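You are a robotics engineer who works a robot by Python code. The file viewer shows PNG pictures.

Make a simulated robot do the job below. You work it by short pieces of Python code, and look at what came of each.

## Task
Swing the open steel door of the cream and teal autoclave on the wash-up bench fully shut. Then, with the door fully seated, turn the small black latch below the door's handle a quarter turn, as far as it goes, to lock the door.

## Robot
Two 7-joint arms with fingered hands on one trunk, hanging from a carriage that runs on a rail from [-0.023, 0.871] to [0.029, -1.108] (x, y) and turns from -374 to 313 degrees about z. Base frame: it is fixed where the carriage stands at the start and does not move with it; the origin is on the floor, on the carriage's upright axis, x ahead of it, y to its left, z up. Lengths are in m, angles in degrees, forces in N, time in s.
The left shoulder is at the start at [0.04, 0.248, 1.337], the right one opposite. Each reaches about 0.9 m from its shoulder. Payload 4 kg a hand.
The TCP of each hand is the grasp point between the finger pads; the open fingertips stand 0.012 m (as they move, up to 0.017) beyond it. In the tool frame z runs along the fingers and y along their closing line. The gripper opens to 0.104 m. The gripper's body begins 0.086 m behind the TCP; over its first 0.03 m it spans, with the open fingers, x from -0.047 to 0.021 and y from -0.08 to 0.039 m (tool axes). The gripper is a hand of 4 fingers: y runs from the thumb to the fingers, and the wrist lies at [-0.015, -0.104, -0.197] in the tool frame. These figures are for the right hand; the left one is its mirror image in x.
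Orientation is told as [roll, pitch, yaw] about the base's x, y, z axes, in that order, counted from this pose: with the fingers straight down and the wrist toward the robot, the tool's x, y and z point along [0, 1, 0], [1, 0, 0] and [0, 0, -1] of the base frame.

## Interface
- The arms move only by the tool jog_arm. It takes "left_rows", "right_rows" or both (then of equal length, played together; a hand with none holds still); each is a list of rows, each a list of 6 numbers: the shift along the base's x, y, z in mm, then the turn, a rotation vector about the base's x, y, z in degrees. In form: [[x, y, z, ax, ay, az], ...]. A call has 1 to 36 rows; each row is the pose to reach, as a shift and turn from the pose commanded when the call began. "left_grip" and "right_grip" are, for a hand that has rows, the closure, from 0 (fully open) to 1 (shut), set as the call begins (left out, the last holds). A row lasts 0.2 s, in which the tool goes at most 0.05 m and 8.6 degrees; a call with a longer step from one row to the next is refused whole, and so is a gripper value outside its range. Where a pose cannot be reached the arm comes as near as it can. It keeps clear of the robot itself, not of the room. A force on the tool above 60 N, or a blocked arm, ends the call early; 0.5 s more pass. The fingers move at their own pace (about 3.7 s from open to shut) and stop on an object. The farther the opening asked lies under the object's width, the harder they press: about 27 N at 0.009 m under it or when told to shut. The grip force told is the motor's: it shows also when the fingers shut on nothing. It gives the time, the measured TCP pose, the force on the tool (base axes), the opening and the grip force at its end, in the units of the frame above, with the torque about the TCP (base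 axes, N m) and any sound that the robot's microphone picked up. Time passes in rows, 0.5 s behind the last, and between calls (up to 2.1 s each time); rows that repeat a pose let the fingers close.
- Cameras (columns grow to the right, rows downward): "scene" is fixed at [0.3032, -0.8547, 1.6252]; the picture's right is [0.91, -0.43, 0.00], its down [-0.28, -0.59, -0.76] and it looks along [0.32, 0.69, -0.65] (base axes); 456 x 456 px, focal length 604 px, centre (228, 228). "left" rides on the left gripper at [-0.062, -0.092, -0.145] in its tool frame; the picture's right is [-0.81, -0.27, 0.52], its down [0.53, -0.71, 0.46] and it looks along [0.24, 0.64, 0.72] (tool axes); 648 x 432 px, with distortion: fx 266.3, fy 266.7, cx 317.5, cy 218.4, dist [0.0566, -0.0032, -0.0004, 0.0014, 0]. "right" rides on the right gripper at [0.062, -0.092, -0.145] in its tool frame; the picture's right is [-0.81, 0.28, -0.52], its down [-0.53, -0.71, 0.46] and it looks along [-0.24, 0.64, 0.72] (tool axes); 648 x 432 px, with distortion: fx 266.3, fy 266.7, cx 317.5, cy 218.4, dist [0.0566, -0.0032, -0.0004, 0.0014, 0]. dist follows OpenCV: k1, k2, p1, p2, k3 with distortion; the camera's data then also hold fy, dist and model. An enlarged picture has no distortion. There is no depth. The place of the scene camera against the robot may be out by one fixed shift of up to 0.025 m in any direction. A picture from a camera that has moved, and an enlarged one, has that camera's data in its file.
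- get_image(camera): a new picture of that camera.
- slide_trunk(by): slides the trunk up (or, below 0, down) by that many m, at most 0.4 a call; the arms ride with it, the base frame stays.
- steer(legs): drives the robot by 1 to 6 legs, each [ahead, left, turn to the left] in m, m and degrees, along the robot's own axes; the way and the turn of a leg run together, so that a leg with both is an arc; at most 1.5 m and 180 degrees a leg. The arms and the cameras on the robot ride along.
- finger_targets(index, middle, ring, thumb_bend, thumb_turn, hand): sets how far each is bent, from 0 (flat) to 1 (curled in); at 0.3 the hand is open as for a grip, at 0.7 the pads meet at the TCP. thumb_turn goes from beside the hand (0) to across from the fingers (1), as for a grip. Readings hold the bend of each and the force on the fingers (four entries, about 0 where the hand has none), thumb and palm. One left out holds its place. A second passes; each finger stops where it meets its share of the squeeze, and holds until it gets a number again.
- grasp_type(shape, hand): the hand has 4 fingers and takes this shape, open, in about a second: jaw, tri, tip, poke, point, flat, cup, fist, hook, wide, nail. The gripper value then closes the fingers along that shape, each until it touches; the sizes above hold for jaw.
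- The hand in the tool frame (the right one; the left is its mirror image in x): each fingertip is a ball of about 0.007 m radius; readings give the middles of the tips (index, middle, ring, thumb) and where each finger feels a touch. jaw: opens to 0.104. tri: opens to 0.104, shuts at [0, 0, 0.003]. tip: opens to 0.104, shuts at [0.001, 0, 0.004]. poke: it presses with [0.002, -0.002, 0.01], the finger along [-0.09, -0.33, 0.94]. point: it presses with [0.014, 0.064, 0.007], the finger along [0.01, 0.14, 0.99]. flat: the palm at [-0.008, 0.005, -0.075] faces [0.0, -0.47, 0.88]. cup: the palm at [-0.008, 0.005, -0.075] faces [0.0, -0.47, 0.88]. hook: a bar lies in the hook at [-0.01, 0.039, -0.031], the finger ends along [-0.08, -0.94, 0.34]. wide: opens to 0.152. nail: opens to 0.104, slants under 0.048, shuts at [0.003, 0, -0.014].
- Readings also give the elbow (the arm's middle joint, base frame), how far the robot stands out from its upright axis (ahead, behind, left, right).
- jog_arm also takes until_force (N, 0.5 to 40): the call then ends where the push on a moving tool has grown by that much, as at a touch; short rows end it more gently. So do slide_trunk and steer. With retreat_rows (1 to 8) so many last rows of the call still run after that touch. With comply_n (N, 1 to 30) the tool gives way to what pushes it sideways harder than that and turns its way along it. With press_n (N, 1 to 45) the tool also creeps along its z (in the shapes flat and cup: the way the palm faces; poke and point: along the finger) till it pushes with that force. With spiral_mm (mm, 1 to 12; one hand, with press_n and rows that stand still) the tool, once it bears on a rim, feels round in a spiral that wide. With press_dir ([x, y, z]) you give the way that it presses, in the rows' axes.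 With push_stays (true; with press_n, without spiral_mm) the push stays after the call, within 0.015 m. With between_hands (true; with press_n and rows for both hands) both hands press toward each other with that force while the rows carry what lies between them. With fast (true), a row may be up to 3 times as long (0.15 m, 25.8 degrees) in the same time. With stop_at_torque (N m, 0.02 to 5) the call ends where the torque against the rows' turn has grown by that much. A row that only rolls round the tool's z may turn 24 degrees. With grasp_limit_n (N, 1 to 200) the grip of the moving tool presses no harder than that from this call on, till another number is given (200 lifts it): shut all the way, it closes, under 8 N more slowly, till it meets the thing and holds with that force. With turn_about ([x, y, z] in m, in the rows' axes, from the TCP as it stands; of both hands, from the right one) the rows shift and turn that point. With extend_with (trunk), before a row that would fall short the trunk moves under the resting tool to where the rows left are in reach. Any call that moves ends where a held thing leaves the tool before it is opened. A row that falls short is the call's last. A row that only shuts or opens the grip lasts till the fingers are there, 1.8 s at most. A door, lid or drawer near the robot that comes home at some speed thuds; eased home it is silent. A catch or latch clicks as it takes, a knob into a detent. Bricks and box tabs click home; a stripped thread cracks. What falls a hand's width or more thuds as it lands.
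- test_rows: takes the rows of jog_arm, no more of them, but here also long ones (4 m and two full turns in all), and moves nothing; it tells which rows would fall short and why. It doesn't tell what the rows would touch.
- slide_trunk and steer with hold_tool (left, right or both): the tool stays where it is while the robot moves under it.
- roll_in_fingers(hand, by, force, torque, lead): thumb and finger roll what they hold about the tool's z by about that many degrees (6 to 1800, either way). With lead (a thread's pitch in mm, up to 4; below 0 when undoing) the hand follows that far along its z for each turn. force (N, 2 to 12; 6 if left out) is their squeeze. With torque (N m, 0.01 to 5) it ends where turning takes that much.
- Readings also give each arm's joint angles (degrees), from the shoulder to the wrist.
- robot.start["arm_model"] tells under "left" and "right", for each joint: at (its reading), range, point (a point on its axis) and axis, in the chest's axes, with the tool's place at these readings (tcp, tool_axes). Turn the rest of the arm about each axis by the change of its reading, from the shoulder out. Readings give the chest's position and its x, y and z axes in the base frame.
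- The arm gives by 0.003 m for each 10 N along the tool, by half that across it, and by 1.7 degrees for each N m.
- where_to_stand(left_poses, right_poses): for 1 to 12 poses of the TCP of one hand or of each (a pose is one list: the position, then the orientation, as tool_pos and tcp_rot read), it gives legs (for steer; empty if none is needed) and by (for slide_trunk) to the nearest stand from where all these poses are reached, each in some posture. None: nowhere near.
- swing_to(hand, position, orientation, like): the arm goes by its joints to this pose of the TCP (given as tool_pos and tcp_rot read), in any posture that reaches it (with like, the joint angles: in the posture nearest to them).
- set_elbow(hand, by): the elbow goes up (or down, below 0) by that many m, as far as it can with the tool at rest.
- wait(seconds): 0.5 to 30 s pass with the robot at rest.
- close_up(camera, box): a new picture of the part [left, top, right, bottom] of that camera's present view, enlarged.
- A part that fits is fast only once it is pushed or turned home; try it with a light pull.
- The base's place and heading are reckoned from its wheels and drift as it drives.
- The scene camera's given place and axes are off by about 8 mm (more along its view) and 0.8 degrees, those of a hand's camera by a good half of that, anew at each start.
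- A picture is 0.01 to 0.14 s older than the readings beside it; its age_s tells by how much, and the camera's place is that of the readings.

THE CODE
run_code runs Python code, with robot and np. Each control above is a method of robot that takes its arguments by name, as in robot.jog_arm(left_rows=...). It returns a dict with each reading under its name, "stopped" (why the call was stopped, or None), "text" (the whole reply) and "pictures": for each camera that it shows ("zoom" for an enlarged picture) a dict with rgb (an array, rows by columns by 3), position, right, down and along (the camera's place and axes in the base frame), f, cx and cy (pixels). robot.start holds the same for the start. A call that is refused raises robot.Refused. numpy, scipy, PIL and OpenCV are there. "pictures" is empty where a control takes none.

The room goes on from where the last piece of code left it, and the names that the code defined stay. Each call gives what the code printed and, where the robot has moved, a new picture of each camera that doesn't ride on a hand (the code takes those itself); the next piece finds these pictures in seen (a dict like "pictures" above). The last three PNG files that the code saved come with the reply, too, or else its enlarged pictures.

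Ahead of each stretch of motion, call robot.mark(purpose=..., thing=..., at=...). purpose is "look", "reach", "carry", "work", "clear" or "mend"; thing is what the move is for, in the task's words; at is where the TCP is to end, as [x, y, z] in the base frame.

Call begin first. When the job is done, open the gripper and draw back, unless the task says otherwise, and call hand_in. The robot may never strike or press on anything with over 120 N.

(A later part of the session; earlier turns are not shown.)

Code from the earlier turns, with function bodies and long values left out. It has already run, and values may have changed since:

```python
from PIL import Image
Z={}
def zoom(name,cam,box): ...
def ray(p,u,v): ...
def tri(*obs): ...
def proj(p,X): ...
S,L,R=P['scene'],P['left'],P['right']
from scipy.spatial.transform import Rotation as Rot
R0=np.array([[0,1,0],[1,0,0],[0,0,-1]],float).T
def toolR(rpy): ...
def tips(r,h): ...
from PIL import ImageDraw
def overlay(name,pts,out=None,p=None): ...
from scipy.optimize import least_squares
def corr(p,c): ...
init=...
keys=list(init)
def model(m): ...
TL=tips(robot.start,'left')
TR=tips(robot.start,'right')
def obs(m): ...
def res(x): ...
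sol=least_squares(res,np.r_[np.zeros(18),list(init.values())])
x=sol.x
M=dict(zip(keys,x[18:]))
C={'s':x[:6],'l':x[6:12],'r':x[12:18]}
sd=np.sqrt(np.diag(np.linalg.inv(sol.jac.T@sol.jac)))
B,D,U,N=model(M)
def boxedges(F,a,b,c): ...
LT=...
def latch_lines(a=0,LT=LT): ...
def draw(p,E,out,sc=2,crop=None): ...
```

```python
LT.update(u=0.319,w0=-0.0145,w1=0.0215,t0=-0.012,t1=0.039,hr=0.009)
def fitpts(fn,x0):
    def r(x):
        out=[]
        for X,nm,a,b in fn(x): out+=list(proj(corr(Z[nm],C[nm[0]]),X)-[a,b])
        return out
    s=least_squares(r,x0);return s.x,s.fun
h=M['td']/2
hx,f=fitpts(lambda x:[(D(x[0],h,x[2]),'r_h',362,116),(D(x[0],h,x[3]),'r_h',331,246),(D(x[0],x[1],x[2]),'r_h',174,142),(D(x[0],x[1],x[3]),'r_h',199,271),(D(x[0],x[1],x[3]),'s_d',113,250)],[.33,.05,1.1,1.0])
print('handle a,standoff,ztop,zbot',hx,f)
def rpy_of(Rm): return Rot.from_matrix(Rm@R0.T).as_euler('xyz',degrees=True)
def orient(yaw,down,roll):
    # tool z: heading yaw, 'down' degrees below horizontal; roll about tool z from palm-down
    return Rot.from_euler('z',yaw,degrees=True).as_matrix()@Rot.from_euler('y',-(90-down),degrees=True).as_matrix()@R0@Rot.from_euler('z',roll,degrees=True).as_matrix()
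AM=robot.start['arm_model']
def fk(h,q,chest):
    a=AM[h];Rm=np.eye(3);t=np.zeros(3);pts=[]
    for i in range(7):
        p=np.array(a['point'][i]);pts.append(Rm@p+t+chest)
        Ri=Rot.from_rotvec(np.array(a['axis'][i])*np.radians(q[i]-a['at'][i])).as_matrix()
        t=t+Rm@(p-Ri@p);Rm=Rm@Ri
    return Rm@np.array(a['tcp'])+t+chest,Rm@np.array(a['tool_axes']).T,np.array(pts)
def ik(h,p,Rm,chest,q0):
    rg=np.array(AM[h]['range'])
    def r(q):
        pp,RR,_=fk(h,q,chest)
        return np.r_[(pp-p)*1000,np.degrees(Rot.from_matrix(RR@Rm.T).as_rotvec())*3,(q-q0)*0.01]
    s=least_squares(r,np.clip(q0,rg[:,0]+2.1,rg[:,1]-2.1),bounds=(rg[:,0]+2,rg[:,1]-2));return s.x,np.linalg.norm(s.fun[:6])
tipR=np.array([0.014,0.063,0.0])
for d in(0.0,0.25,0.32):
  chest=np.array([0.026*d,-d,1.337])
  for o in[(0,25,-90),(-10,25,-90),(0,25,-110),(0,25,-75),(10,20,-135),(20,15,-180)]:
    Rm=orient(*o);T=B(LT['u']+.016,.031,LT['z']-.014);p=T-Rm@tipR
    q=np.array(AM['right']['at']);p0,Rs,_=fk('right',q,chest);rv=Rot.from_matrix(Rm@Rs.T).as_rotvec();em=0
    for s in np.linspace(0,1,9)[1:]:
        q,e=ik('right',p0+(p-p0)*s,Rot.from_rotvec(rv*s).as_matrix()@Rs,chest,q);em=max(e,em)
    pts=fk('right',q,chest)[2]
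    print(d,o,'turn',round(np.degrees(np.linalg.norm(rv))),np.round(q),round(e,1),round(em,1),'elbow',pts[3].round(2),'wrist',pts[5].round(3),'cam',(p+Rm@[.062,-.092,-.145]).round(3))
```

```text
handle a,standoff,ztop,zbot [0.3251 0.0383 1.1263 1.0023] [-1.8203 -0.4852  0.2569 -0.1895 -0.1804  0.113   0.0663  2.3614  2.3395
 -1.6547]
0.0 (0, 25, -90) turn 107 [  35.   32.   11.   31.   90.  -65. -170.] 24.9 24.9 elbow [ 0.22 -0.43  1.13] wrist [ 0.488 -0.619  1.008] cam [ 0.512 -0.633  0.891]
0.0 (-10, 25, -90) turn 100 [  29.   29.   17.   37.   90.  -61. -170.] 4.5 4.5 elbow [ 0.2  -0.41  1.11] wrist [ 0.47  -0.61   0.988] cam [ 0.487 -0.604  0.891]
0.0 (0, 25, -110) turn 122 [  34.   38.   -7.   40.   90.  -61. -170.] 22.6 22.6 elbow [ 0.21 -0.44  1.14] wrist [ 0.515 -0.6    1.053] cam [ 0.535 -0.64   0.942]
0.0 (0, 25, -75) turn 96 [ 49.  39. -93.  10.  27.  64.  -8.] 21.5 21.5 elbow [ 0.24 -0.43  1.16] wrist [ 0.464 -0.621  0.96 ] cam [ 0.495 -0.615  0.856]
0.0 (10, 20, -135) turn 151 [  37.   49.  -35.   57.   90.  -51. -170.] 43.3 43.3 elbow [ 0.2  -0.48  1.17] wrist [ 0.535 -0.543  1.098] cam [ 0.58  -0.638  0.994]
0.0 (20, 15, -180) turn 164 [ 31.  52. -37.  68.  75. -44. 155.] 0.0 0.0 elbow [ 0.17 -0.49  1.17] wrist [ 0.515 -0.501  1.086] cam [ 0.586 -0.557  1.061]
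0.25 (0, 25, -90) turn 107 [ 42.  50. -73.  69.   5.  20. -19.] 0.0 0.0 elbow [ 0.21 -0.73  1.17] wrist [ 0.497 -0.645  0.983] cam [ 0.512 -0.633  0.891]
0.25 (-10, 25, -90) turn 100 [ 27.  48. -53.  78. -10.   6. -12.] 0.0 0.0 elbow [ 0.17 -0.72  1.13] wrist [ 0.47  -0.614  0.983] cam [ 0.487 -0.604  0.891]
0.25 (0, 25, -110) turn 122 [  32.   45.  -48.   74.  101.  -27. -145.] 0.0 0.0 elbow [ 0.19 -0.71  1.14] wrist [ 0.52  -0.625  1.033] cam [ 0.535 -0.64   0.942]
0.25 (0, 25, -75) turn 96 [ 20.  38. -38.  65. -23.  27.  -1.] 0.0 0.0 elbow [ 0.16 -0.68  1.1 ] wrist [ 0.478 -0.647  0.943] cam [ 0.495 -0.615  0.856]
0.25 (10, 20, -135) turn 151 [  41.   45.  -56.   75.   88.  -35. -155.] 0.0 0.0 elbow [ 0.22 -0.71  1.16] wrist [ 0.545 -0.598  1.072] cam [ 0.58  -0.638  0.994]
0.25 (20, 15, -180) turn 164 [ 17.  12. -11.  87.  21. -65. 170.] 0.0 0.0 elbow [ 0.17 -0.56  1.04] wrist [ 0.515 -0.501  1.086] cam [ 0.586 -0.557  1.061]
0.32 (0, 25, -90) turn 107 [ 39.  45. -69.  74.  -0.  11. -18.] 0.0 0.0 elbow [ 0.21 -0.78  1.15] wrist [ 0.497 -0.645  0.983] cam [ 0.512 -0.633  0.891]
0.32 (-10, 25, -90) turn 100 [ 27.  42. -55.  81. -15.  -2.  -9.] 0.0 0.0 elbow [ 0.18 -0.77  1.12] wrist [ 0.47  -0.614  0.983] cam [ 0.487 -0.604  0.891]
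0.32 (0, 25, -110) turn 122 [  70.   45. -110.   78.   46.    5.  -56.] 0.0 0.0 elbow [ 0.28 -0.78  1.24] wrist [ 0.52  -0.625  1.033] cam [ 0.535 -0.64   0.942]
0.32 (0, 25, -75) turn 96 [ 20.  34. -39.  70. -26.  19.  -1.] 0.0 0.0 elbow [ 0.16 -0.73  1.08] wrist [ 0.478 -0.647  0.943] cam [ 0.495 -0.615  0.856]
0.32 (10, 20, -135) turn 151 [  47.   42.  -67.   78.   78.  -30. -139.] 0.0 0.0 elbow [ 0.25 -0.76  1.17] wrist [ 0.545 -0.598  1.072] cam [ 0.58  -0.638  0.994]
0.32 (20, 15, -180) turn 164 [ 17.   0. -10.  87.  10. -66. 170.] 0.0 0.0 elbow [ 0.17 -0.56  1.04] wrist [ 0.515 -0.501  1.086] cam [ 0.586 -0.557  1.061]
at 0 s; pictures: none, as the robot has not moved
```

```python
tipL=np.array([-0.014,0.063,0.0])
def Dth(th,a,b,c):
    m=dict(M);m['th']=np.radians(th);return model(m)[1](a,b,c)
TH0=np.degrees(M['th']);AP=0.295;ZP=1.16
RL0=orient(-38,35,0);pL0=Dth(TH0,AP,h+.007+.03,ZP)-RL0@tipL
RL1=orient(-15,35,0);pL1=Dth(0,AP,h+.007,ZP)-RL1@tipL
RR1=orient(3,17,-115);pR1=B(LT['u']+.021,.032,LT['z']-.016)-RR1@tipR
w=robot.where_to_stand(left_poses=[list(pL0)+list(rpy_of(RL0)),list(pL1)+list(rpy_of(RL1))],right_poses=[list(pR1)+list(rpy_of(RR1))])
print(w['text'])
for d in(.22,.28,.34):
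    chest=np.array([0.026*d,-d,1.337]);q=np.array(AM['left']['at'])
    for p_,R_ in((pL0,RL0),(pL1,RL1)):
        q,e=ik('left',p_,R_,chest,q);print(d,np.round(q),round(e,1),fk('left',q,chest)[2][[3,5]].round(2).tolist())
    q,e=ik('right',pR1,RR1,chest,np.array([35,45,-60,75,60,-20,-100.]));print('  R',np.round(q),round(e,1),fk('right',q,chest)[2][[3,5]].round(2).tolist())
robot.mark(purpose='reach',thing='steel door of the autoclave',at=pL0.round(3).tolist())
r=robot.grasp_type(shape='point',hand='left')
r=robot.grasp_type(shape='point',hand='right')
print(r['text'])
zoom('s_rt2','scene',[60,130,280,350]);zoom('s_lt2','scene',[105,0,225,120])
Image.fromarray(robot.get_image(camera='right')['pictures']['right']['rgb']).save('right.png')
```

```text
legs: [[0.0055, -0.2112, 0.0]]
by: -0.1
0.22 [  68.   38. -112.  134.  -45.  -66.  104.] 0.0 [[0.3, 0.21, 1.23], [0.24, -0.13, 1.14]]
0.22 [ 68.  -3. -96.  73. -27. -65. 103.] 0.0 [[0.34, -0.02, 1.21], [0.43, -0.35, 1.14]]
  R [  22.   39.  -29.   72.  100.  -35. -165.] 0.0 [[0.17, -0.66, 1.11], [0.51, -0.63, 1.02]]
0.28 [  63.   53. -109.  139.  -52.  -57.  106.] 0.0 [[0.24, 0.21, 1.23], [0.24, -0.13, 1.14]]
0.28 [ 65.   8. -93.  85. -30. -65. 100.] 0.0 [[0.34, -0.02, 1.2], [0.43, -0.35, 1.14]]
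  R [  25.   40.  -39.   77.   94.  -27. -154.] 0.0 [[0.18, -0.72, 1.11], [0.51, -0.63, 1.02]]
0.34 [  59.   67. -105.  141.  -61.  -47.  113.] 0.0 [[0.18, 0.2, 1.25], [0.24, -0.13, 1.14]]
0.34 [ 64.  18. -91.  94. -32. -63.  99.] 0.0 [[0.33, -0.02, 1.19], [0.43, -0.35, 1.14]]
  R [  33.   40.  -54.   79.   85.  -18. -137.] 0.0 [[0.21, -0.78, 1.13], [0.51, -0.63, 1.02]]
t: 3.2
left_tool_pos: [0.5568, -0.0952, 1.2675]
left_tcp_rot: [0.1, 0.0, 0.1]
left_contact_force: [-0.6, -0.7, 0.0]
left_ft_torque: [-0.02, 0.02, -0.03]
left_opening: 0.0
left_gripper_force: 0.1
left_shape: point
left_bend: [0.29, 1.0, 1.0, 0.99, 0.87]
left_finger forces: [0.0, 0.0, 0.0, 0.0, 0.0, 0.0]
left_fingertips: [[-0.0142, 0.0627, -0.0006], [0.0103, -0.0074, -0.0574], [0.0252, -0.009, -0.0631], [-0.0173, 0.0308, -0.027]]
left_joint angles: [85.6, 2.1, -65.3, 84.6, 45.3, -103.2, 67.6]
left_elbow: [0.3642, 0.2321, 1.3243]
right_tool_pos: [0.4363, -0.4634, 1.2357]
right_tcp_rot: [0.0, 0.0, 0.1]
right_contact_force: [-0.6, 0.1, -0.1]
right_ft_torque: [0.02, 0.01, 0.02]
right_opening: 0.0
right_gripper_force: 0.0
right_shape: point
right_bend: [0.27, 0.96, 0.98, 0.98, 0.61]
right_finger forces: [0.0, 0.0, 0.0, 0.0, 0.0, 0.0]
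right_fingertips: [[0.0146, 0.0638, -0.0007], [-0.0086, -0.008, -0.0517], [-0.0246, -0.01, -0.0602], [0.019, 0.0345, -0.0276]]
right_joint angles: [38.5, 114.5, -33.7, 121.7, 97.2, -51.0, 21.3]
right_elbow: [-0.0132, -0.551, 1.4463]
trunk travel left (down, up): [-0.459, 0.304]
robot x, y, heading: [-0.0007, -0.0005, -0.1]
stands out: [0.627, 0.094, 0.317, 0.625]
chest position: [-0.0002, -0.0001, 1.3374]
chest axes: [[1.0, 0.0, 0.0], [0.0, 1.0, 0.0], [0.0, 0.0, 1.0]]
s_rt2 (456, 456, 3) {'position': array([ 0.3032, -0.8547,  1.6252]), 'right': array([ 0.9051, -0.4253,  0.    ]), 'down': array([-0.2767, -0.5889, -0.7594]), 'along': array([ 0.3229,  0.6873, -0.6507]), 'f': 1251.9, 'cx': 348.2, 'cy': 203.1, 'age_s': 0.082}
s_lt2 (456, 456, 3) {'position': array([ 0.3032, -0.8547,  1.6252]), 'right': array([ 0.9051, -0.4253,  0.    ]), 'down': array([-0.2767, -0.5889, -0.7594]), 'along': array([ 0.3229,  0.6873, -0.6507]), 'f': 2295.1, 'cx': 467.4, 'cy': 866.4, 'age_s': 0.082}
at 3 s; pictures: scene, s_rt2.png, s_lt2.png, right.png
```

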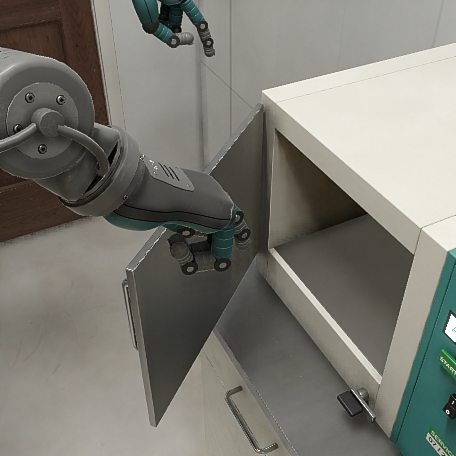

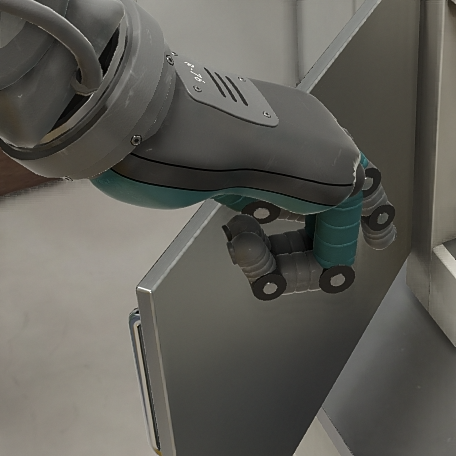

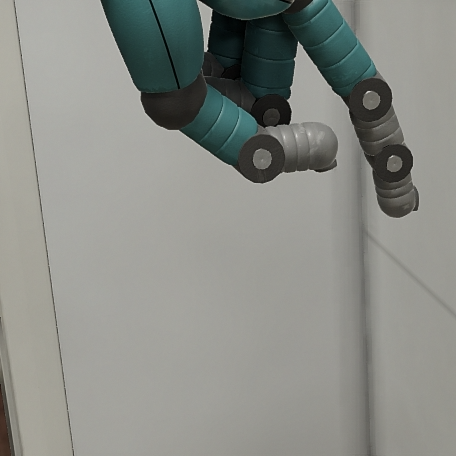

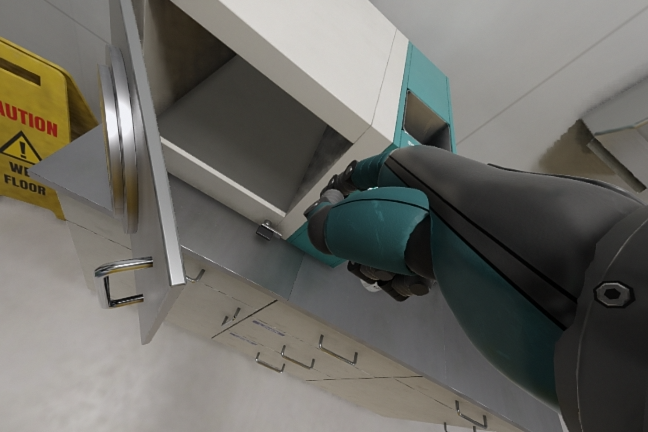

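```python
robot.mark(purpose='reach',thing='steel door of the autoclave',at=pL0.round(3).tolist())
r=robot.steer(legs=[[0.0058,-0.22,0]])
print(r['text'])
for c in ['left','right']:
    p=robot.get_image(camera=c)['pictures'][c];Z[c[0]+'_2']=p
    Image.fromarray(p['rgb']).resize((1296,864),Image.LANCZOS).save(c+'.png')
```

```text
t: 5.2
left_tool_pos: [0.5623, -0.3155, 1.2681]
left_tcp_rot: [0.1, 0.0, 0.2]
left_contact_force: [0.2, 0.0, 0.6]
left_ft_torque: [0.03, 0.0, -0.01]
left_opening: 0.0
left_gripper_force: 0.1
left_shape: point
left_bend: [0.29, 1.0, 1.0, 0.99, 0.87]
left_finger forces: [0.1, 0.0, 0.1, 0.0, 0.1, 0.0]
left_fingertips: [[-0.0142, 0.0627, -0.0006], [0.0103, -0.0074, -0.0574], [0.0252, -0.009, -0.0631], [-0.0173, 0.0308, -0.027]]
left_joint angles: [85.6, 2.1, -65.3, 84.6, 45.3, -103.2, 67.6]
left_elbow: [0.3726, 0.014, 1.3259]
right_tool_pos: [0.4429, -0.6831, 1.2366]
right_tcp_rot: [0.0, 0.0, 0.2]
right_contact_force: [-0.5, 0.7, -0.2]
right_ft_torque: [0.03, 0.03, -0.02]
right_opening: 0.0
right_gripper_force: 0.1
right_shape: point
right_bend: [0.29, 1.0, 1.0, 0.98, 0.87]
right_finger forces: [0.0, 0.0, 0.0, 0.1, 0.0, 0.0]
right_fingertips: [[0.0144, 0.0627, 0.0008], [-0.0091, -0.0071, -0.0571], [-0.0252, -0.0093, -0.0628], [0.0178, 0.0317, -0.0271]]
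right_joint angles: [38.5, 114.5, -33.7, 121.7, 97.2, -51.0, 21.3]
right_elbow: [-0.0078, -0.7717, 1.4457]
trunk travel left (down, up): [-0.459, 0.304]
robot x, y, heading: [0.0091, -0.2224, 0.0]
stands out: [0.628, 0.094, 0.317, 0.625]
chest position: [0.0066, -0.2192, 1.3371]
chest axes: [[1.0, 0.0013, 0.0003], [-0.0013, 1.0, 0.0], [-0.0003, 0.0, 1.0]]
at 5 s; pictures: scene, left.png, right.png
```

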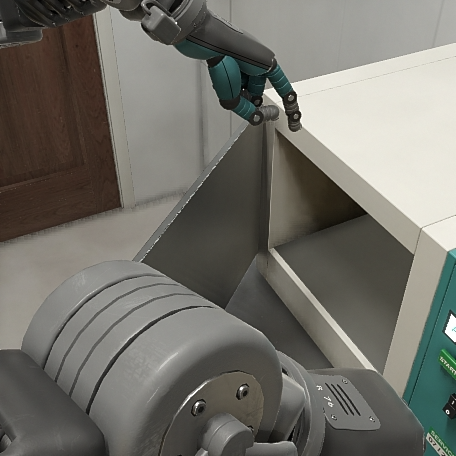

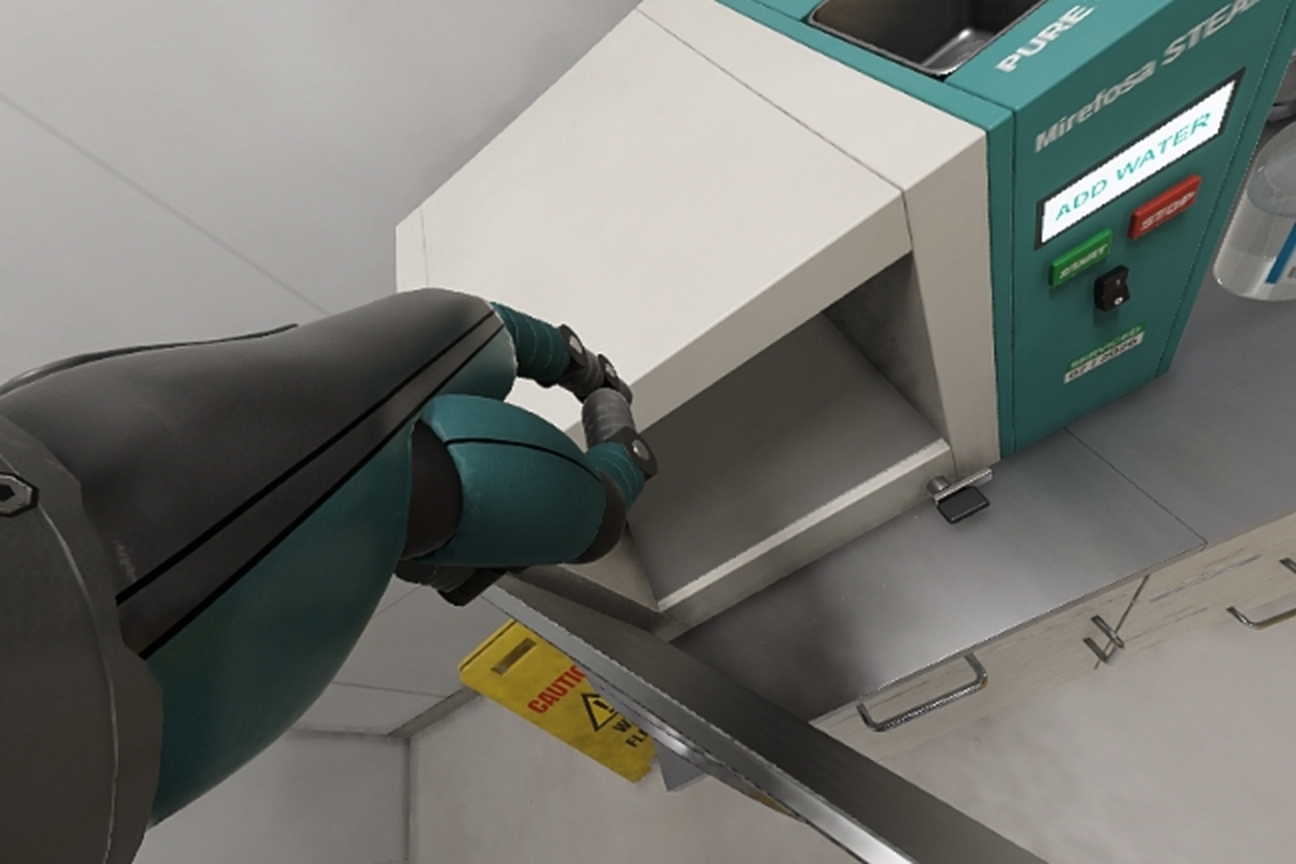

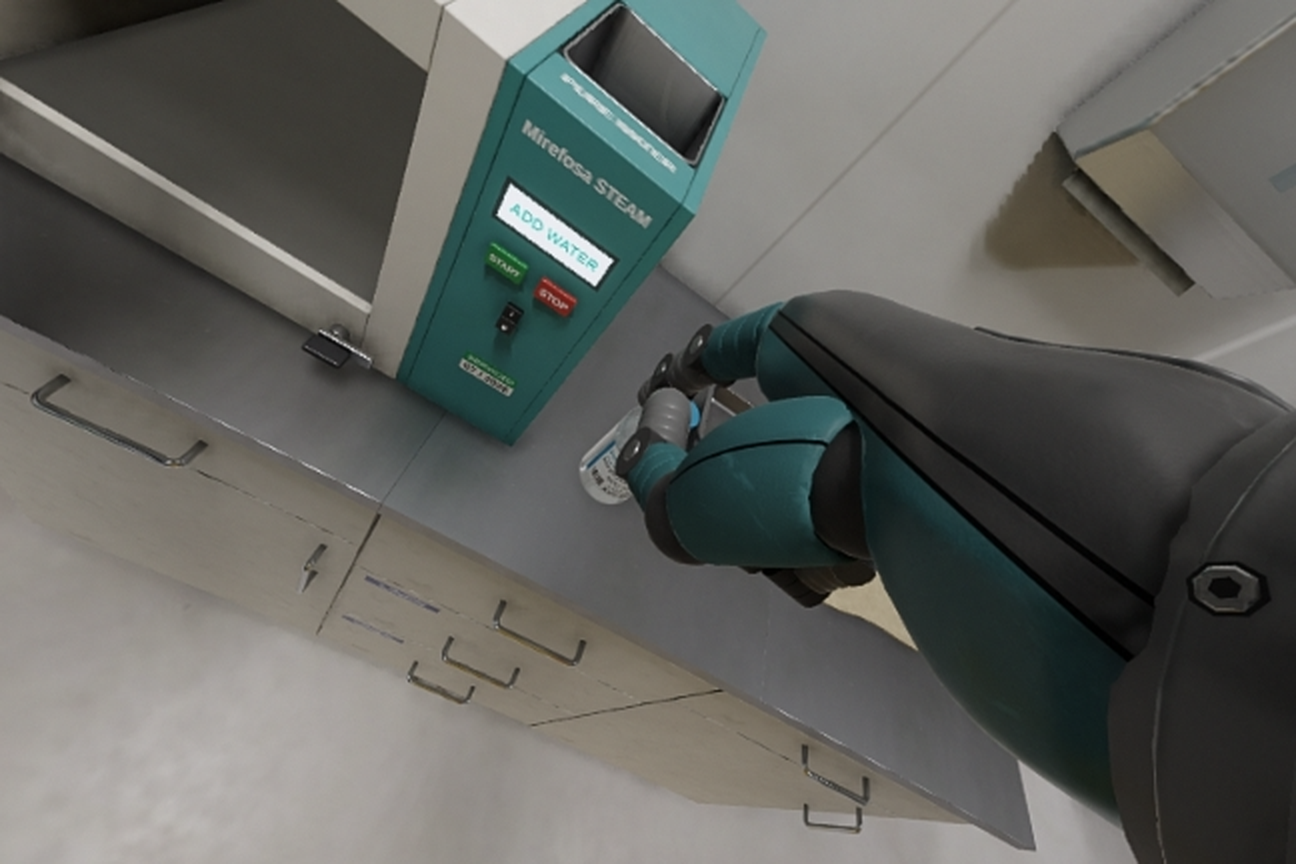

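```python
rD=r
zoom('l_l2','left',[440,205,530,265]);zoom('r_l2','right',[130,140,220,200]);zoom('l_c2','left',[420,55,540,135])
```

```text
l_l2 (436, 648, 3) {'position': array([ 0.4709, -0.3773,  1.4119]), 'right': array([-0.2729, -0.8117, -0.5165]), 'down': array([-0.715 ,  0.5304, -0.4556]), 'along': array([ 0.6437,  0.2449, -0.725 ]), 'f': 1965.9, 'cx': -879.0, 'cy': 97.2, 'age_s': 0.047}
r_l2 (436, 648, 3) {'position': array([ 0.352 , -0.6216,  1.3826]), 'right': array([ 0.2774, -0.8093,  0.5177]), 'down': array([-0.7115, -0.5352, -0.4554]), 'along': array([ 0.6456, -0.2421, -0.7243]), 'f': 1950.4, 'cx': 1348.4, 'cy': 567.0, 'age_s': 0.033}
l_c2 (436, 648, 3) {'position': array([ 0.4709, -0.3773,  1.4119]), 'right': array([-0.2729, -0.8117, -0.5165]), 'down': array([-0.715 ,  0.5304, -0.4556]), 'along': array([ 0.6437,  0.2449, -0.725 ]), 'f': 1475.4, 'cx': -542.4, 'cy': 878.5, 'age_s': 0.047}
at 5 s; pictures: l_l2.png, r_l2.png, l_c2.png
```

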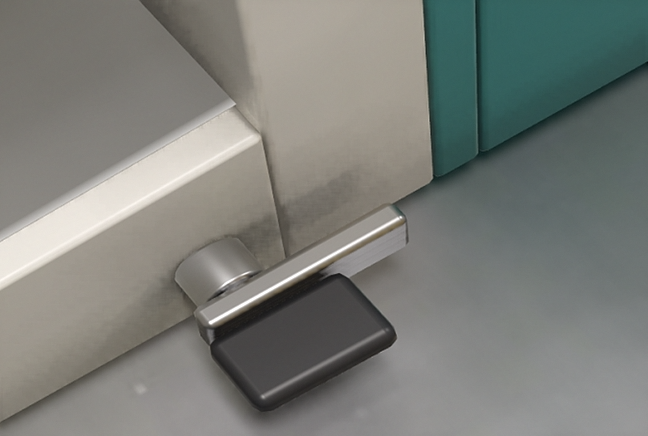

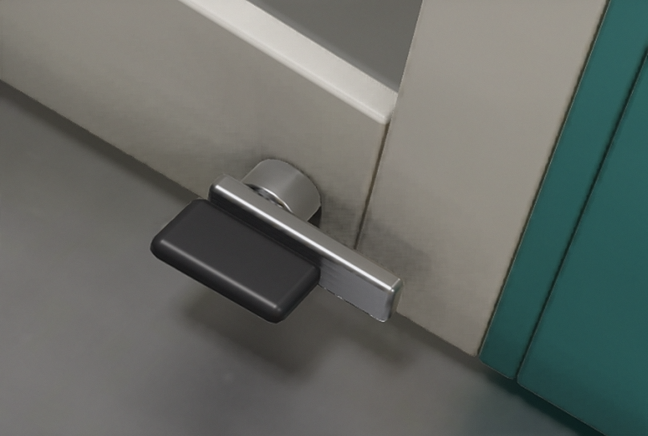

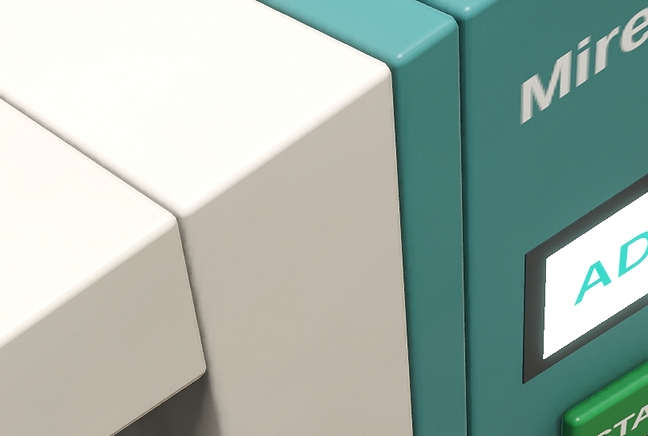

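```python
zoom('r_c2','right',[190,0,280,60]);zoom('l_b2','left',[290,270,380,330]);zoom('s_lt3','scene',[235,70,315,150])
```

```text
r_c2 (436, 648, 3) {'position': array([ 0.352 , -0.6216,  1.3826]), 'right': array([ 0.2774, -0.8093,  0.5177]), 'down': array([-0.7115, -0.5352, -0.4554]), 'along': array([ 0.6456, -0.2421, -0.7243]), 'f': 1969.1, 'cx': 917.7, 'cy': 1564.5, 'age_s': 0.033}
l_b2 (436, 648, 3) {'position': array([ 0.4709, -0.3773,  1.4119]), 'right': array([-0.2729, -0.8117, -0.5165]), 'down': array([-0.715 ,  0.5304, -0.4556]), 'along': array([ 0.6437,  0.2449, -0.725 ]), 'f': 1926.3, 'cx': 198.4, 'cy': -366.5, 'age_s': 0.047}
s_lt3 (456, 456, 3) {'position': array([ 0.3032, -0.8547,  1.6252]), 'right': array([ 0.9051, -0.4253,  0.    ]), 'down': array([-0.2767, -0.5889, -0.7594]), 'along': array([ 0.3229,  0.6873, -0.6507]), 'f': 3442.7, 'cx': -39.9, 'cy': 900.6, 'age_s': 0.063}
at 5 s; pictures: r_c2.png, l_b2.png, s_lt3.png
```

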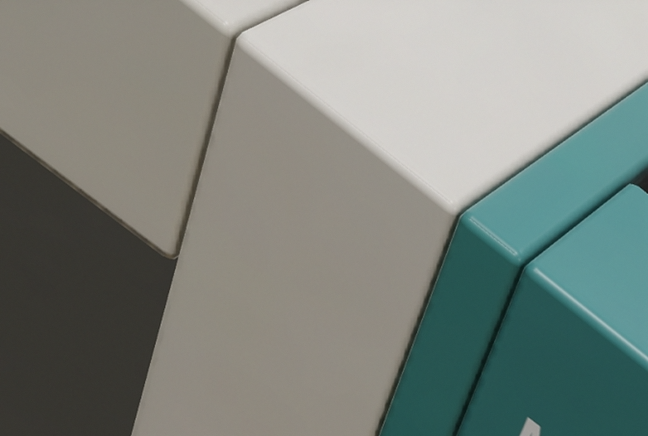

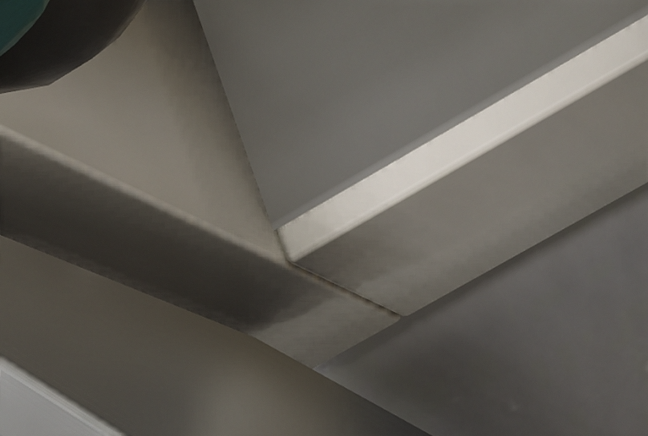

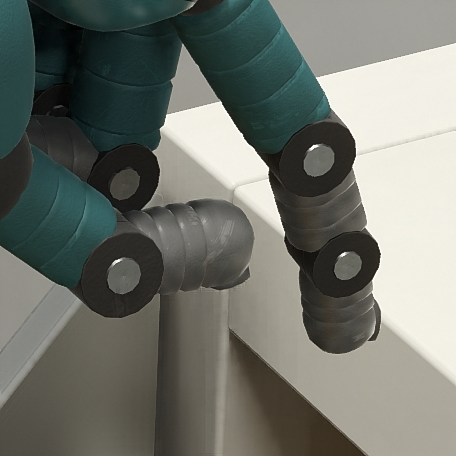

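```python
PRE={'l_h','r_c','l_l','r_l','l_b','r_h','r','l'}
def drift(X,dr): return Rot.from_euler('z',dr[2]).apply(X)+[dr[0],dr[1],0]
def corr2(nm,x,p=None):
    p=p or Z[nm];c={'s':x[:6],'l':x[6:12],'r':x[12:18]}[nm[0]]
    A=np.array([p['right'],p['down'],p['along']]).T
    q=corr(p,np.r_[A@c[:3],A@c[3:]])
    if nm in PRE:
        q['position']=drift(q['position'],x[18:21])
        for k in['right','down','along']:q[k]=Rot.from_euler('z',x[20]).apply(q[k])
    return q
TL2=tips(rD,'left')
EXTRA=lambda m,B,D:[]
def obs2(m,dr):
    B,D,u,n=model(m);o=obs(m)
    o=o[:-4]+[(drift(X,dr),oo) for X,oo in o[-4:]]
    return o+[(B(m['W']-m['w'],0,m['oz']),[('l_c2',179,218),('r_c2',233,36)]),
    (B(m['W']-m['w'],0,m['oz']-m['t']),[('l_c2',207,373),('r_c2',176,261)]),
    (B(m['W'],0,m['oz']),[('l_c2',392,69),('r_c2',458,216)]),
    (B(m['W']-m['w'],0,m['zb']),[('l_l2',262,136),('r_l2',387,125)]),
    (B(m['W'],0,m['z0']),[('l_l2',434,181),('r_l2',478,359)]),
    (B(m['w'],0,m['zb']),[('l_b2',290,263)]),(B(m['w'],0,m['z0']),[('l_b2',402,318)]),
    (B(m['wu0'],m['wn'],m['wz']),[('l_l2',263,399),('r_l2',159,240)]),
    (B(m['wu1'],m['wn'],m['wz']),[('l_l2',391,331),('r_l2',279,308)]),
    (B(m['tu1'],m['tn'],m['tz']),[('l_l2',402,220),('r_l2',391,289)]),
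    (B(m['tu0'],m['tn'],m['tz']),[('l_l2',210,323),('r_l2',216,188)]),
    (TL2[0],[('s_lt3',339,319)]),(TL2[3],[('s_lt3',216,240)])]+EXTRA(m,B,D)
def res2(x):
    m=dict(zip(keys,x[21:]));r=[];cache={}
    for X,oo in obs2(m,x[18:21]):
        for nm,a,b in oo:
            if nm not in cache:cache[nm]=corr2(nm,x)
            p=cache[nm]
            r+=list((proj(p,X)-[a,b])/p['f']*((X-p['position'])@p['along'])/0.0008)
    r+=list(x[:3]/.018)+list(x[3:6]/np.radians(.7))
    for k in(6,12): r+=list(x[k:k+3]/.0035)+list(x[k+3:k+6]/np.radians(.35))
    r+=list(x[18:21]/[.003,.004,.004])
    return np.array(r)
def refit():
    global X2,M,B,D,U,N,sol
    sol=least_squares(res2,np.r_[np.zeros(21),[M[k] for k in keys]]);X2=sol.x;M=dict(zip(keys,X2[21:]))
    sd=np.sqrt(np.diag(np.linalg.inv(sol.jac.T@sol.jac)));B,D,U,N=model(M)
    print(sol.cost,len(sol.fun),np.abs(sol.fun).max());print({k:'%.4f±%.4f'%(M[k],s) for k,s in zip(keys,sd[21:])})
    for k in(0,6,12):print(X2[k:k+3],np.degrees(X2[k+3:k+6]))
    print('drift',X2[18:21])
    LT.update(u=(M['wu0']+M['wu1'])/2-.0036,z=M['tz']-.007);print('axis',B(LT['u'],0,LT['z']))
refit()
for nm in('l_2','r_2'):Z[nm+'c']=corr2(nm,X2)
def bodyc(X): d=X-B(0,0,0);return np.array([d@U,d@N,d[2]])
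for lab,a,b in[('bench seam edge',(1207,544),(381,503)),('switch',(1116,290),(510,320)),('start',(1083,262),(505,267)),('stop',(1168,212),(553,301)),('teal bottom right',(1168,372),(512,446))]:
    X,e=tri((Z['l_2c'],a[0]/2,a[1]/2),(Z['r_2c'],b[0]/2,b[1]/2));print(lab,X,bodyc(X),e)
```

```text
67.50000359683393 159 5.496641305145691
{'ox': '0.6843±0.0016', 'oy': '-0.1411±0.0028', 'oz': '1.2089±0.0015', 'psi': '0.0266±0.0026', 'w': '0.0403±0.0003', 'W': '0.3806±0.0015', 't': '0.0381±0.0005', 'zb': '0.9339±0.0025', 'z0': '0.8605±0.0028', 'hu': '0.0089±0.0007', 'hn': '0.0066±0.0008', 'th': '0.8738±0.0025', 'Ld': '0.3704±0.0019', 'td': '0.0090±0.0005', 'zt': '1.1949±0.0017', 'zd': '0.9116±0.0029', 'wu0': '0.3083±0.0013', 'wu1': '0.3404±0.0014', 'wn': '0.0390±0.0005', 'wz': '0.8925±0.0026', 'tu0': '0.3097±0.0013', 'tu1': '0.3589±0.0015', 'tn': '0.0183±0.0005', 'tz': '0.8962±0.0026', 'bu': '-0.0450±0.0008', 'bn': '0.1236±0.0009'}
[-0.0056 -0.0109  0.0229] [ 0.2279 -0.1594  0.3305]
[ 0.0008 -0.0042  0.0045] [-0.0186  0.3137 -0.3227]
[-0.0003 -0.0007  0.0039] [-0.013  -0.0528 -0.1876]
drift [-0.0022 -0.0021  0.0022]
axis [ 0.6929 -0.4617  0.8892]
bench seam edge [ 0.5739 -0.5836  0.8506] [0.4395 0.1221 0.8506] [0.0009 0.0009]
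switch [ 0.6882 -0.5923  1.0397] [0.4512 0.0081 1.0397] [0.0009 0.0009]
start [ 0.6893 -0.57    1.0842] [0.4289 0.0065 1.0842] [0.0005 0.0005]
stop [ 0.6896 -0.6138  1.0843] [0.4727 0.0073 1.0843] [0.0005 0.0005]
teal bottom right [ 0.6972 -0.6603  0.8642] [0.5194 0.0009 0.8642] [0.0015 0.0015]
at 5 s; pictures: none, as the robot has not moved
```

```python
keys.append('bz');M['bz']=.85
obs_old=obs
def obs(m):
    o=obs_old(m);B=model(m)[0];o[19]=(B(m['bu'],m['bn'],m['bz']),o[19][1]);return o
refit()
from scipy.interpolate import CubicSpline
def pose(r,hn): return np.array(r[hn+'_tool_pos']),toolR(r[hn+'_tcp_rot'])
def rows(p0,Rs,poses): return [list((p-p0)*1000)+list(np.degrees(Rot.from_matrix(Rm@Rs.T).as_rotvec())) for p,Rm in poses]
def slerp(Ra,Rb,s): return Rot.from_rotvec(Rot.from_matrix(Rb@Ra.T).as_rotvec()*s).as_matrix()@Ra
def bez(P,s):
    P=[np.array(p,float) for p in P]
    while len(P)>1:P=[a+(b-a)*s for a,b in zip(P,P[1:])]
    return P[0]
def ease(n,a=.2):
    t=np.linspace(0,1,401);v=np.clip(np.minimum(t,1-t)/a,0.05,1);c=np.cumsum(v);c=(c-c[0])/(c[-1]-c[0]);return np.interp(np.arange(1,n+1)/n,t,c)
h=M['td']/2;TH0=np.degrees(M['th'])
# spheres of the right hand in point shape
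HS=np.array([[.0144,.063,0,.007],[.014,.06,-.02,.009],[.012,.052,-.045,.010],[.008,.032,-.078,.014],[.018,.031,-.027,.008],[.012,.005,-.027,.011],[.006,-.03,-.05,.017],[0,-.03,-.085,.024],[-.01,.025,-.03,.011],[-.028,.022,-.035,.011],[-.01,-.005,-.028,.01],[-.028,-.005,-.033,.01],[-.028,.03,-.08,.016],[-.012,0,-.1,.035],[-.012,-.05,-.125,.04],[-.015,-.104,-.197,.06],[.062,-.092,-.145,.025]])
def boxd(q,lo,hi): return np.linalg.norm(np.maximum(np.maximum(lo-q,q-hi),0))
def clear(hn,p,Rm,th,skip=0):
    S_=HS[skip:].copy()
    if hn=='left':S_[:,0]*=-1
    o=Dth(th,0,0,0);du=Dth(th,1,0,0)-o;dn=Dth(th,0,1,0)-o;out={}
    for s in S_:
        X=p+Rm@s[:3];q=np.array([(X-o)@du,(X-o)@dn,X[2]]);b=bodyc(X)
        for k,v in dict(door=boxd(q,[0,-h,M['zd']],[M['Ld'],h,M['zt']]),handle=boxd(q,[.318,0,.995],[.333,.046,1.134]),boss=np.hypot(max(np.hypot(q[0]-.165,q[2]-1.052)-.125,0),max(q[1]-.03,-q[1],0)),body=boxd(b,[0,-.3,.85],[.52,0,M['oz']]),panel=boxd(b,[.4,0,1.02],[.5,.012,1.1]),bench=boxd(b,[-.05,-.4,0],[1.5,M['bn'],M['bz']])).items():
            out[k]=min(out.get(k,9),round(float(v-s[3]),3))
    return out
RL0=orient(-35,40,0);TLa=Dth(TH0,AP,h+.007+.025,1.165)
pl,Rl=pose(rD,'left');pr,Rr=pose(rD,'right')
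t0=pl+Rl@tipL;n=18
PL=[]
for s in ease(n):
    Rm=slerp(Rl,RL0,s);PL.append((bez([t0,t0+[-.13,0,0.0],TLa+[-.035,.035,.11],TLa],s)-Rm@tipL,Rm))
RR1=orient(5,17,-112);TRa=B(.425,.075,.905);t1=pr+Rr@tipR
PR=[]
for s in ease(n):
    Rm=slerp(Rr,RR1,s);PR.append((bez([t1,[.56,-.60,1.03],TRa],s)-Rm@tipR,Rm))
for a,b in zip(PL,PR):
    ca=clear('left',*a,TH0);cb=clear('right',*b,TH0);print(a[0],min(ca.items(),key=lambda k:k[1]),b[0],min(cb.items(),key=lambda k:k[1]))
print([clear('right',*PR[-1],t)['door'] for t in range(0,50,4)])
rowsL=rows(pl,Rl,PL);rowsR=rows(pr,Rr,PR)
print(robot.test_rows(left_rows=rowsL,right_rows=rowsR)['text'])
```

```text
22.41624197365832 159 1.539396340940012
{'ox': '0.6855±0.0016', 'oy': '-0.1403±0.0028', 'oz': '1.2089±0.0015', 'psi': '0.0232±0.0026', 'w': '0.0402±0.0003', 'W': '0.3810±0.0015', 't': '0.0381±0.0005', 'zb': '0.9350±0.0025', 'z0': '0.8634±0.0028', 'hu': '0.0086±0.0007', 'hn': '0.0063±0.0008', 'th': '0.8671±0.0026', 'Ld': '0.3724±0.0019', 'td': '0.0090±0.0005', 'zt': '1.1945±0.0016', 'zd': '0.9148±0.0029', 'wu0': '0.3090±0.0013', 'wu1': '0.3412±0.0014', 'wn': '0.0385±0.0005', 'wz': '0.8930±0.0026', 'tu0': '0.3104±0.0013', 'tu1': '0.3596±0.0015', 'tn': '0.0179±0.0005', 'tz': '0.8969±0.0026', 'bu': '-0.0519±0.0011', 'bn': '0.1185±0.0011', 'bz': '0.8377±0.0037'}
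[-0.0071 -0.0097  0.0241] [ 0.3413 -0.0173  0.3234]
[-0.0004 -0.0015  0.003 ] [ 0.3817  0.238  -0.2973]
[0.     0.0005 0.0052] [ 0.2458 -0.0606 -0.4079]
drift [-0.0015 -0.0013  0.0008]
axis [ 0.6929 -0.4617  0.8899]
[ 0.5584 -0.3151  1.2675] ('body', 0.084) [ 0.4443 -0.6828  1.232 ] ('body', 0.185)
[ 0.5474 -0.3139  1.2659] ('door', 0.091) [ 0.4483 -0.682   1.2189] ('body', 0.181)
[ 0.5297 -0.3114  1.2631] ('door', 0.086) [ 0.4555 -0.6807  1.1979] ('body', 0.175)
[ 0.5069 -0.3073  1.2593] ('door', 0.082) [ 0.4661 -0.6791  1.1706] ('body', 0.168)
[ 0.4847 -0.3024  1.255 ] ('door', 0.075) [ 0.4781 -0.6773  1.1435] ('panel', 0.155)
[ 0.4644 -0.2971  1.2502] ('door', 0.068) [ 0.4909 -0.6753  1.1181] ('panel', 0.141)
[ 0.4463 -0.2917  1.2446] ('door', 0.064) [ 0.5045 -0.673   1.0943] ('panel', 0.132)
[ 0.4304 -0.2864  1.238 ] ('door', 0.061) [ 0.5187 -0.6702  1.072 ] ('panel', 0.124)
[ 0.417  -0.2816  1.2301] ('door', 0.058) [ 0.5333 -0.6667  1.0513] ('panel', 0.116)
[ 0.4063 -0.2775  1.2208] ('door', 0.056) [ 0.5481 -0.6625  1.0321] ('panel', 0.108)
[ 0.3984 -0.2743  1.2098] ('door', 0.054) [ 0.5631 -0.6576  1.0143] ('panel', 0.1)
[ 0.3935 -0.2723  1.1968] ('door', 0.05) [ 0.5779 -0.6518  0.9978] ('panel', 0.098)
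[ 0.3918 -0.2718  1.1818] ('door', 0.046) [ 0.5925 -0.6452  0.9824] ('panel', 0.094)
[ 0.3934 -0.273   1.1643] ('door', 0.04) [ 0.6067 -0.6377  0.9681] ('body', 0.087)
[ 0.3982 -0.2761  1.1454] ('door', 0.034) [ 0.6197 -0.63    0.9555] ('body', 0.079)
[ 0.4038 -0.2795  1.13  ] ('door', 0.03) [ 0.6287 -0.6239  0.9467] ('bench', 0.07)
[ 0.408  -0.2821  1.1202] ('door', 0.026) [ 0.6339 -0.6202  0.9417] ('bench', 0.062)
[ 0.4095 -0.283   1.1167] ('door', 0.025) [ 0.6356 -0.6189  0.94  ] ('bench', 0.06)
[0.072, 0.053, 0.044, 0.046, 0.053, 0.068, 0.079, 0.096, 0.118, 0.141, 0.166, 0.191, 0.217]
left hand would fall short: row 12, 13, 14 (row 12: joint 4 at its end (1 is at the shoulder); short by 0.003 m and 1.0 degrees; another posture of the arm reaches the last pose; with extend_with the robot looks for a place from which the rows are in reach)
left fingertips at the last pose, as now bent (base frame): [[0.434, -0.317, 1.164], [0.376, -0.246, 1.147], [0.38, -0.231, 1.149], [0.398, -0.297, 1.157]]
right fingertips at the last pose, as now bent (base frame): [[0.62, -0.567, 0.905], [0.584, -0.627, 0.967], [0.583, -0.624, 0.984], [0.6, -0.6, 0.921]]
at 5 s; pictures: scene
```

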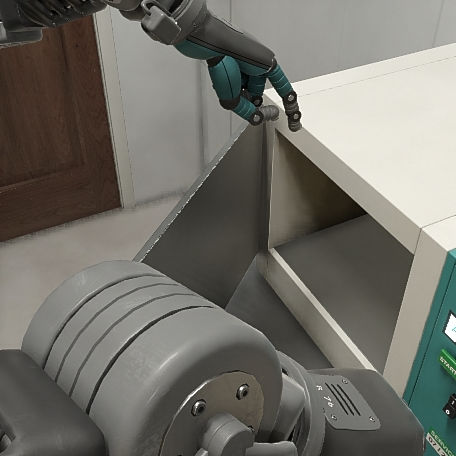

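```python
o=D(0,h,0);du=D(1,h,0)-o;dn=D(0,h+1,0)-o
for nm,a,b in[('r_h',305,12),('r',274/2,440/2),('r',240/2,98/2),('l',1010/2,436/2),('l',1200/2,478/2),('l',900/2,446/2)]:
    c,d=ray(corr2(nm,X2),a,b);X=c+d*((o-c)@dn)/(d@dn);print('boss rim',round((X-o)@du,3),round(X[2],3))
AP=0.285
RL0=orient(-27,43,0);TLa=Dth(TH0,AP,h+.007+.02,1.167)
PL=[]
for s in ease(n):
    Rm=slerp(Rl,RL0,s);PL.append((bez([t0,t0+[-.12,0,0.0],TLa+[-.02,.015,.10],TLa],s)-Rm@tipL,Rm))
print([min(clear('left',*a,TH0).values()) for a in PL])
rowsL=rows(pl,Rl,PL)
RL1=orient(-14,40,0)
def arc(th0,th1,n,p_tip,Ra):
    out=[]
    for s in ease(n):
        th=th0+(th1-th0)*s;Rm=slerp(Ra,RL1,s);out.append((Dth(th,AP,h+.007,1.167)-Rm@tipL,Rm,th))
    return out
A=arc(TH0+4,2.5,16,None,RL0)
for a in A[::3]:print(round(a[2],1),clear('left',a[0],a[1],min(a[2],TH0),skip=1))
print(robot.test_rows(left_rows=rowsL+rows(pl,Rl,[a[:2] for a in A]),right_rows=rowsR+[rowsR[-1]]*16)['text'])
```

```text
boss rim 0.255 1.015
boss rim 0.251 1.043
boss rim 0.089 1.132
boss rim 0.132 1.154
boss rim 0.188 1.142
boss rim 0.083 1.124
[0.083, 0.091, 0.087, 0.082, 0.077, 0.069, 0.063, 0.058, 0.053, 0.048, 0.043, 0.038, 0.032, 0.026, 0.024, 0.022, 0.021, 0.02]
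53.0 {'door': 0.03, 'handle': 0.029, 'boss': 0.045, 'body': 0.247, 'panel': 0.34, 'bench': 0.334}
44.0 {'door': 0.014, 'handle': 0.018, 'boss': 0.035, 'body': 0.219, 'panel': 0.296, 'bench': 0.321}
32.0 {'door': 0.015, 'handle': 0.025, 'boss': 0.029, 'body': 0.174, 'panel': 0.239, 'bench': 0.304}
20.0 {'door': 0.015, 'handle': 0.032, 'boss': 0.023, 'body': 0.122, 'panel': 0.186, 'bench': 0.287}
8.1 {'door': 0.015, 'handle': 0.036, 'boss': 0.017, 'body': 0.065, 'panel': 0.144, 'bench': 0.275}
2.5 {'door': 0.015, 'handle': 0.039, 'boss': 0.013, 'body': 0.038, 'panel': 0.131, 'bench': 0.273}
every row is in reach
left fingertips at the last pose, as now bent (base frame): [[0.662, -0.433, 1.166], [0.582, -0.388, 1.149], [0.58, -0.372, 1.151], [0.621, -0.427, 1.159]]
right fingertips at the last pose, as now bent (base frame): [[0.62, -0.567, 0.905], [0.584, -0.627, 0.967], [0.583, -0.624, 0.984], [0.6, -0.6, 0.921]]
at 5 s; pictures: scene
```

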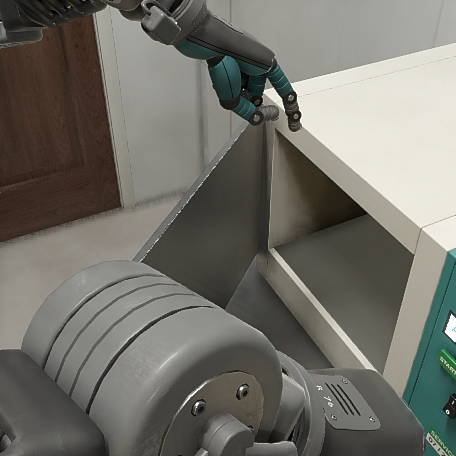

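```python
robot.mark(purpose='reach',thing='steel door of the autoclave',at=PL[-1][0].round(3).tolist())
r=robot.jog_arm(left_rows=rowsL,right_rows=rowsR)
def brief(r):
    print('stopped',r['stopped'])
    skip=('opening','gripper_force','shape','stands out','chest axes','trunk travel')
    print('\n'.join(l for l in r['text'].split('\n') if not any(s in l for s in skip)))
brief(r)
def hands(tag):
    for c in ['left','right']:
        p=robot.get_image(camera=c)['pictures'][c];Z[c[0]+'_'+tag]=p
        Image.fromarray(p['rgb']).resize((1296,864),Image.LANCZOS).save(c+'.png')
hands('3')
```

```text
Traceback (most recent call last):
  File "code16", line 2, in <module>
    r=robot.jog_arm(left_rows=rowsL,right_rows=rowsR)
Refused: row 5 steps farther than a row can; nothing moved
at 5 s; pictures: scene
```

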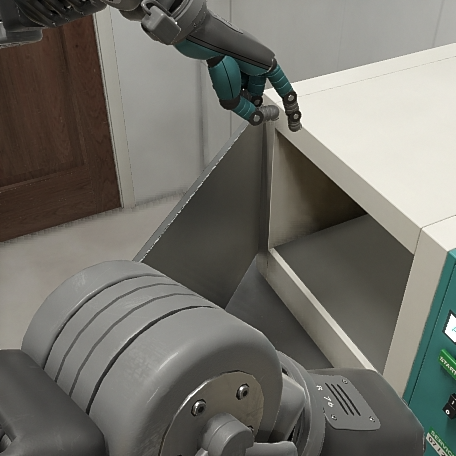

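```python
n=21;PL=[];PR=[]
for s in ease(n):
    Rm=slerp(Rl,RL0,s);PL.append((bez([t0,t0+[-.12,0,0.0],TLa+[-.02,.015,.10],TLa],s)-Rm@tipL,Rm))
    Rm=slerp(Rr,RR1,s);PR.append((bez([t1,[.56,-.60,1.03],TRa],s)-Rm@tipR,Rm))
rowsL=rows(pl,Rl,PL);rowsR=rows(pr,Rr,PR)
print(np.linalg.norm(np.diff(np.array(rowsR)[:,3:],axis=0),axis=1).max())
def brief(r):
    print('stopped',r['stopped'])
    skip=('opening','gripper_force','shape','stands out','chest axes','trunk travel')
    print('\n'.join(l for l in r['text'].split('\n') if not any(s in l for s in skip)))
def hands(tag):
    for c in ['left','right']:
        p=robot.get_image(camera=c)['pictures'][c];Z[c[0]+'_'+tag]=p
        Image.fromarray(p['rgb']).resize((1296,864),Image.LANCZOS).save(c+'.png')
robot.mark(purpose='reach',thing='steel door of the autoclave',at=PL[-1][0].round(3).tolist())
r=robot.jog_arm(left_rows=rowsL,right_rows=rowsR)
brief(r);hands('3')
```

```text
7.743852675364484
stopped None
t: 12.0
left_tool_pos: [0.4136, -0.2815, 1.1208]
left_tcp_rot: [-0.1, -47.3, -27.2]
left_contact_force: [-0.7, 0.6, 0.0]
left_ft_torque: [-0.02, -0.02, 0.02]
left_bend: [0.29, 1.0, 1.0, 0.99, 0.87]
left_finger forces: [0.0, 0.0, 0.0, 0.1, 0.1, 0.0]
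left_fingertips: [[-0.0142, 0.0627, -0.0006], [0.0103, -0.0074, -0.0574], [0.0252, -0.009, -0.0631], [-0.0173, 0.0308, -0.027]]
left_joint angles: [79.4, 27.1, -114.6, 135.5, -23.3, -85.2, 102.6]
left_elbow: [0.3378, 0.1526, 1.2716]
right_tool_pos: [0.6358, -0.6187, 0.9398]
right_tcp_rot: [-71.6, 20.8, 101.8]
right_contact_force: [-0.6, -0.2, -0.9]
right_ft_torque: [0.02, 0.0, -0.01]
right_bend: [0.29, 1.0, 1.0, 0.98, 0.87]
right_finger forces: [0.0, 0.1, 0.0, 0.0, 0.1, 0.0]
right_fingertips: [[0.0144, 0.0627, 0.0008], [-0.0091, -0.0071, -0.0571], [-0.0252, -0.0093, -0.0628], [0.0178, 0.0317, -0.0271]]
right_joint angles: [80.5, 62.0, -126.5, 74.9, 31.6, 31.6, -49.5]
right_elbow: [0.2129, -0.7416, 1.2903]
left joints allow a turn about the tool's z of: [180.0, -90.0]
right joints allow a turn about the tool's z of: [220.0, -40.0]
robot x, y, heading: [0.004, -0.2215, 0.1]
chest position: [0.0064, -0.2197, 1.3372]
at 12 s; pictures: scene, left.png, right.png
```

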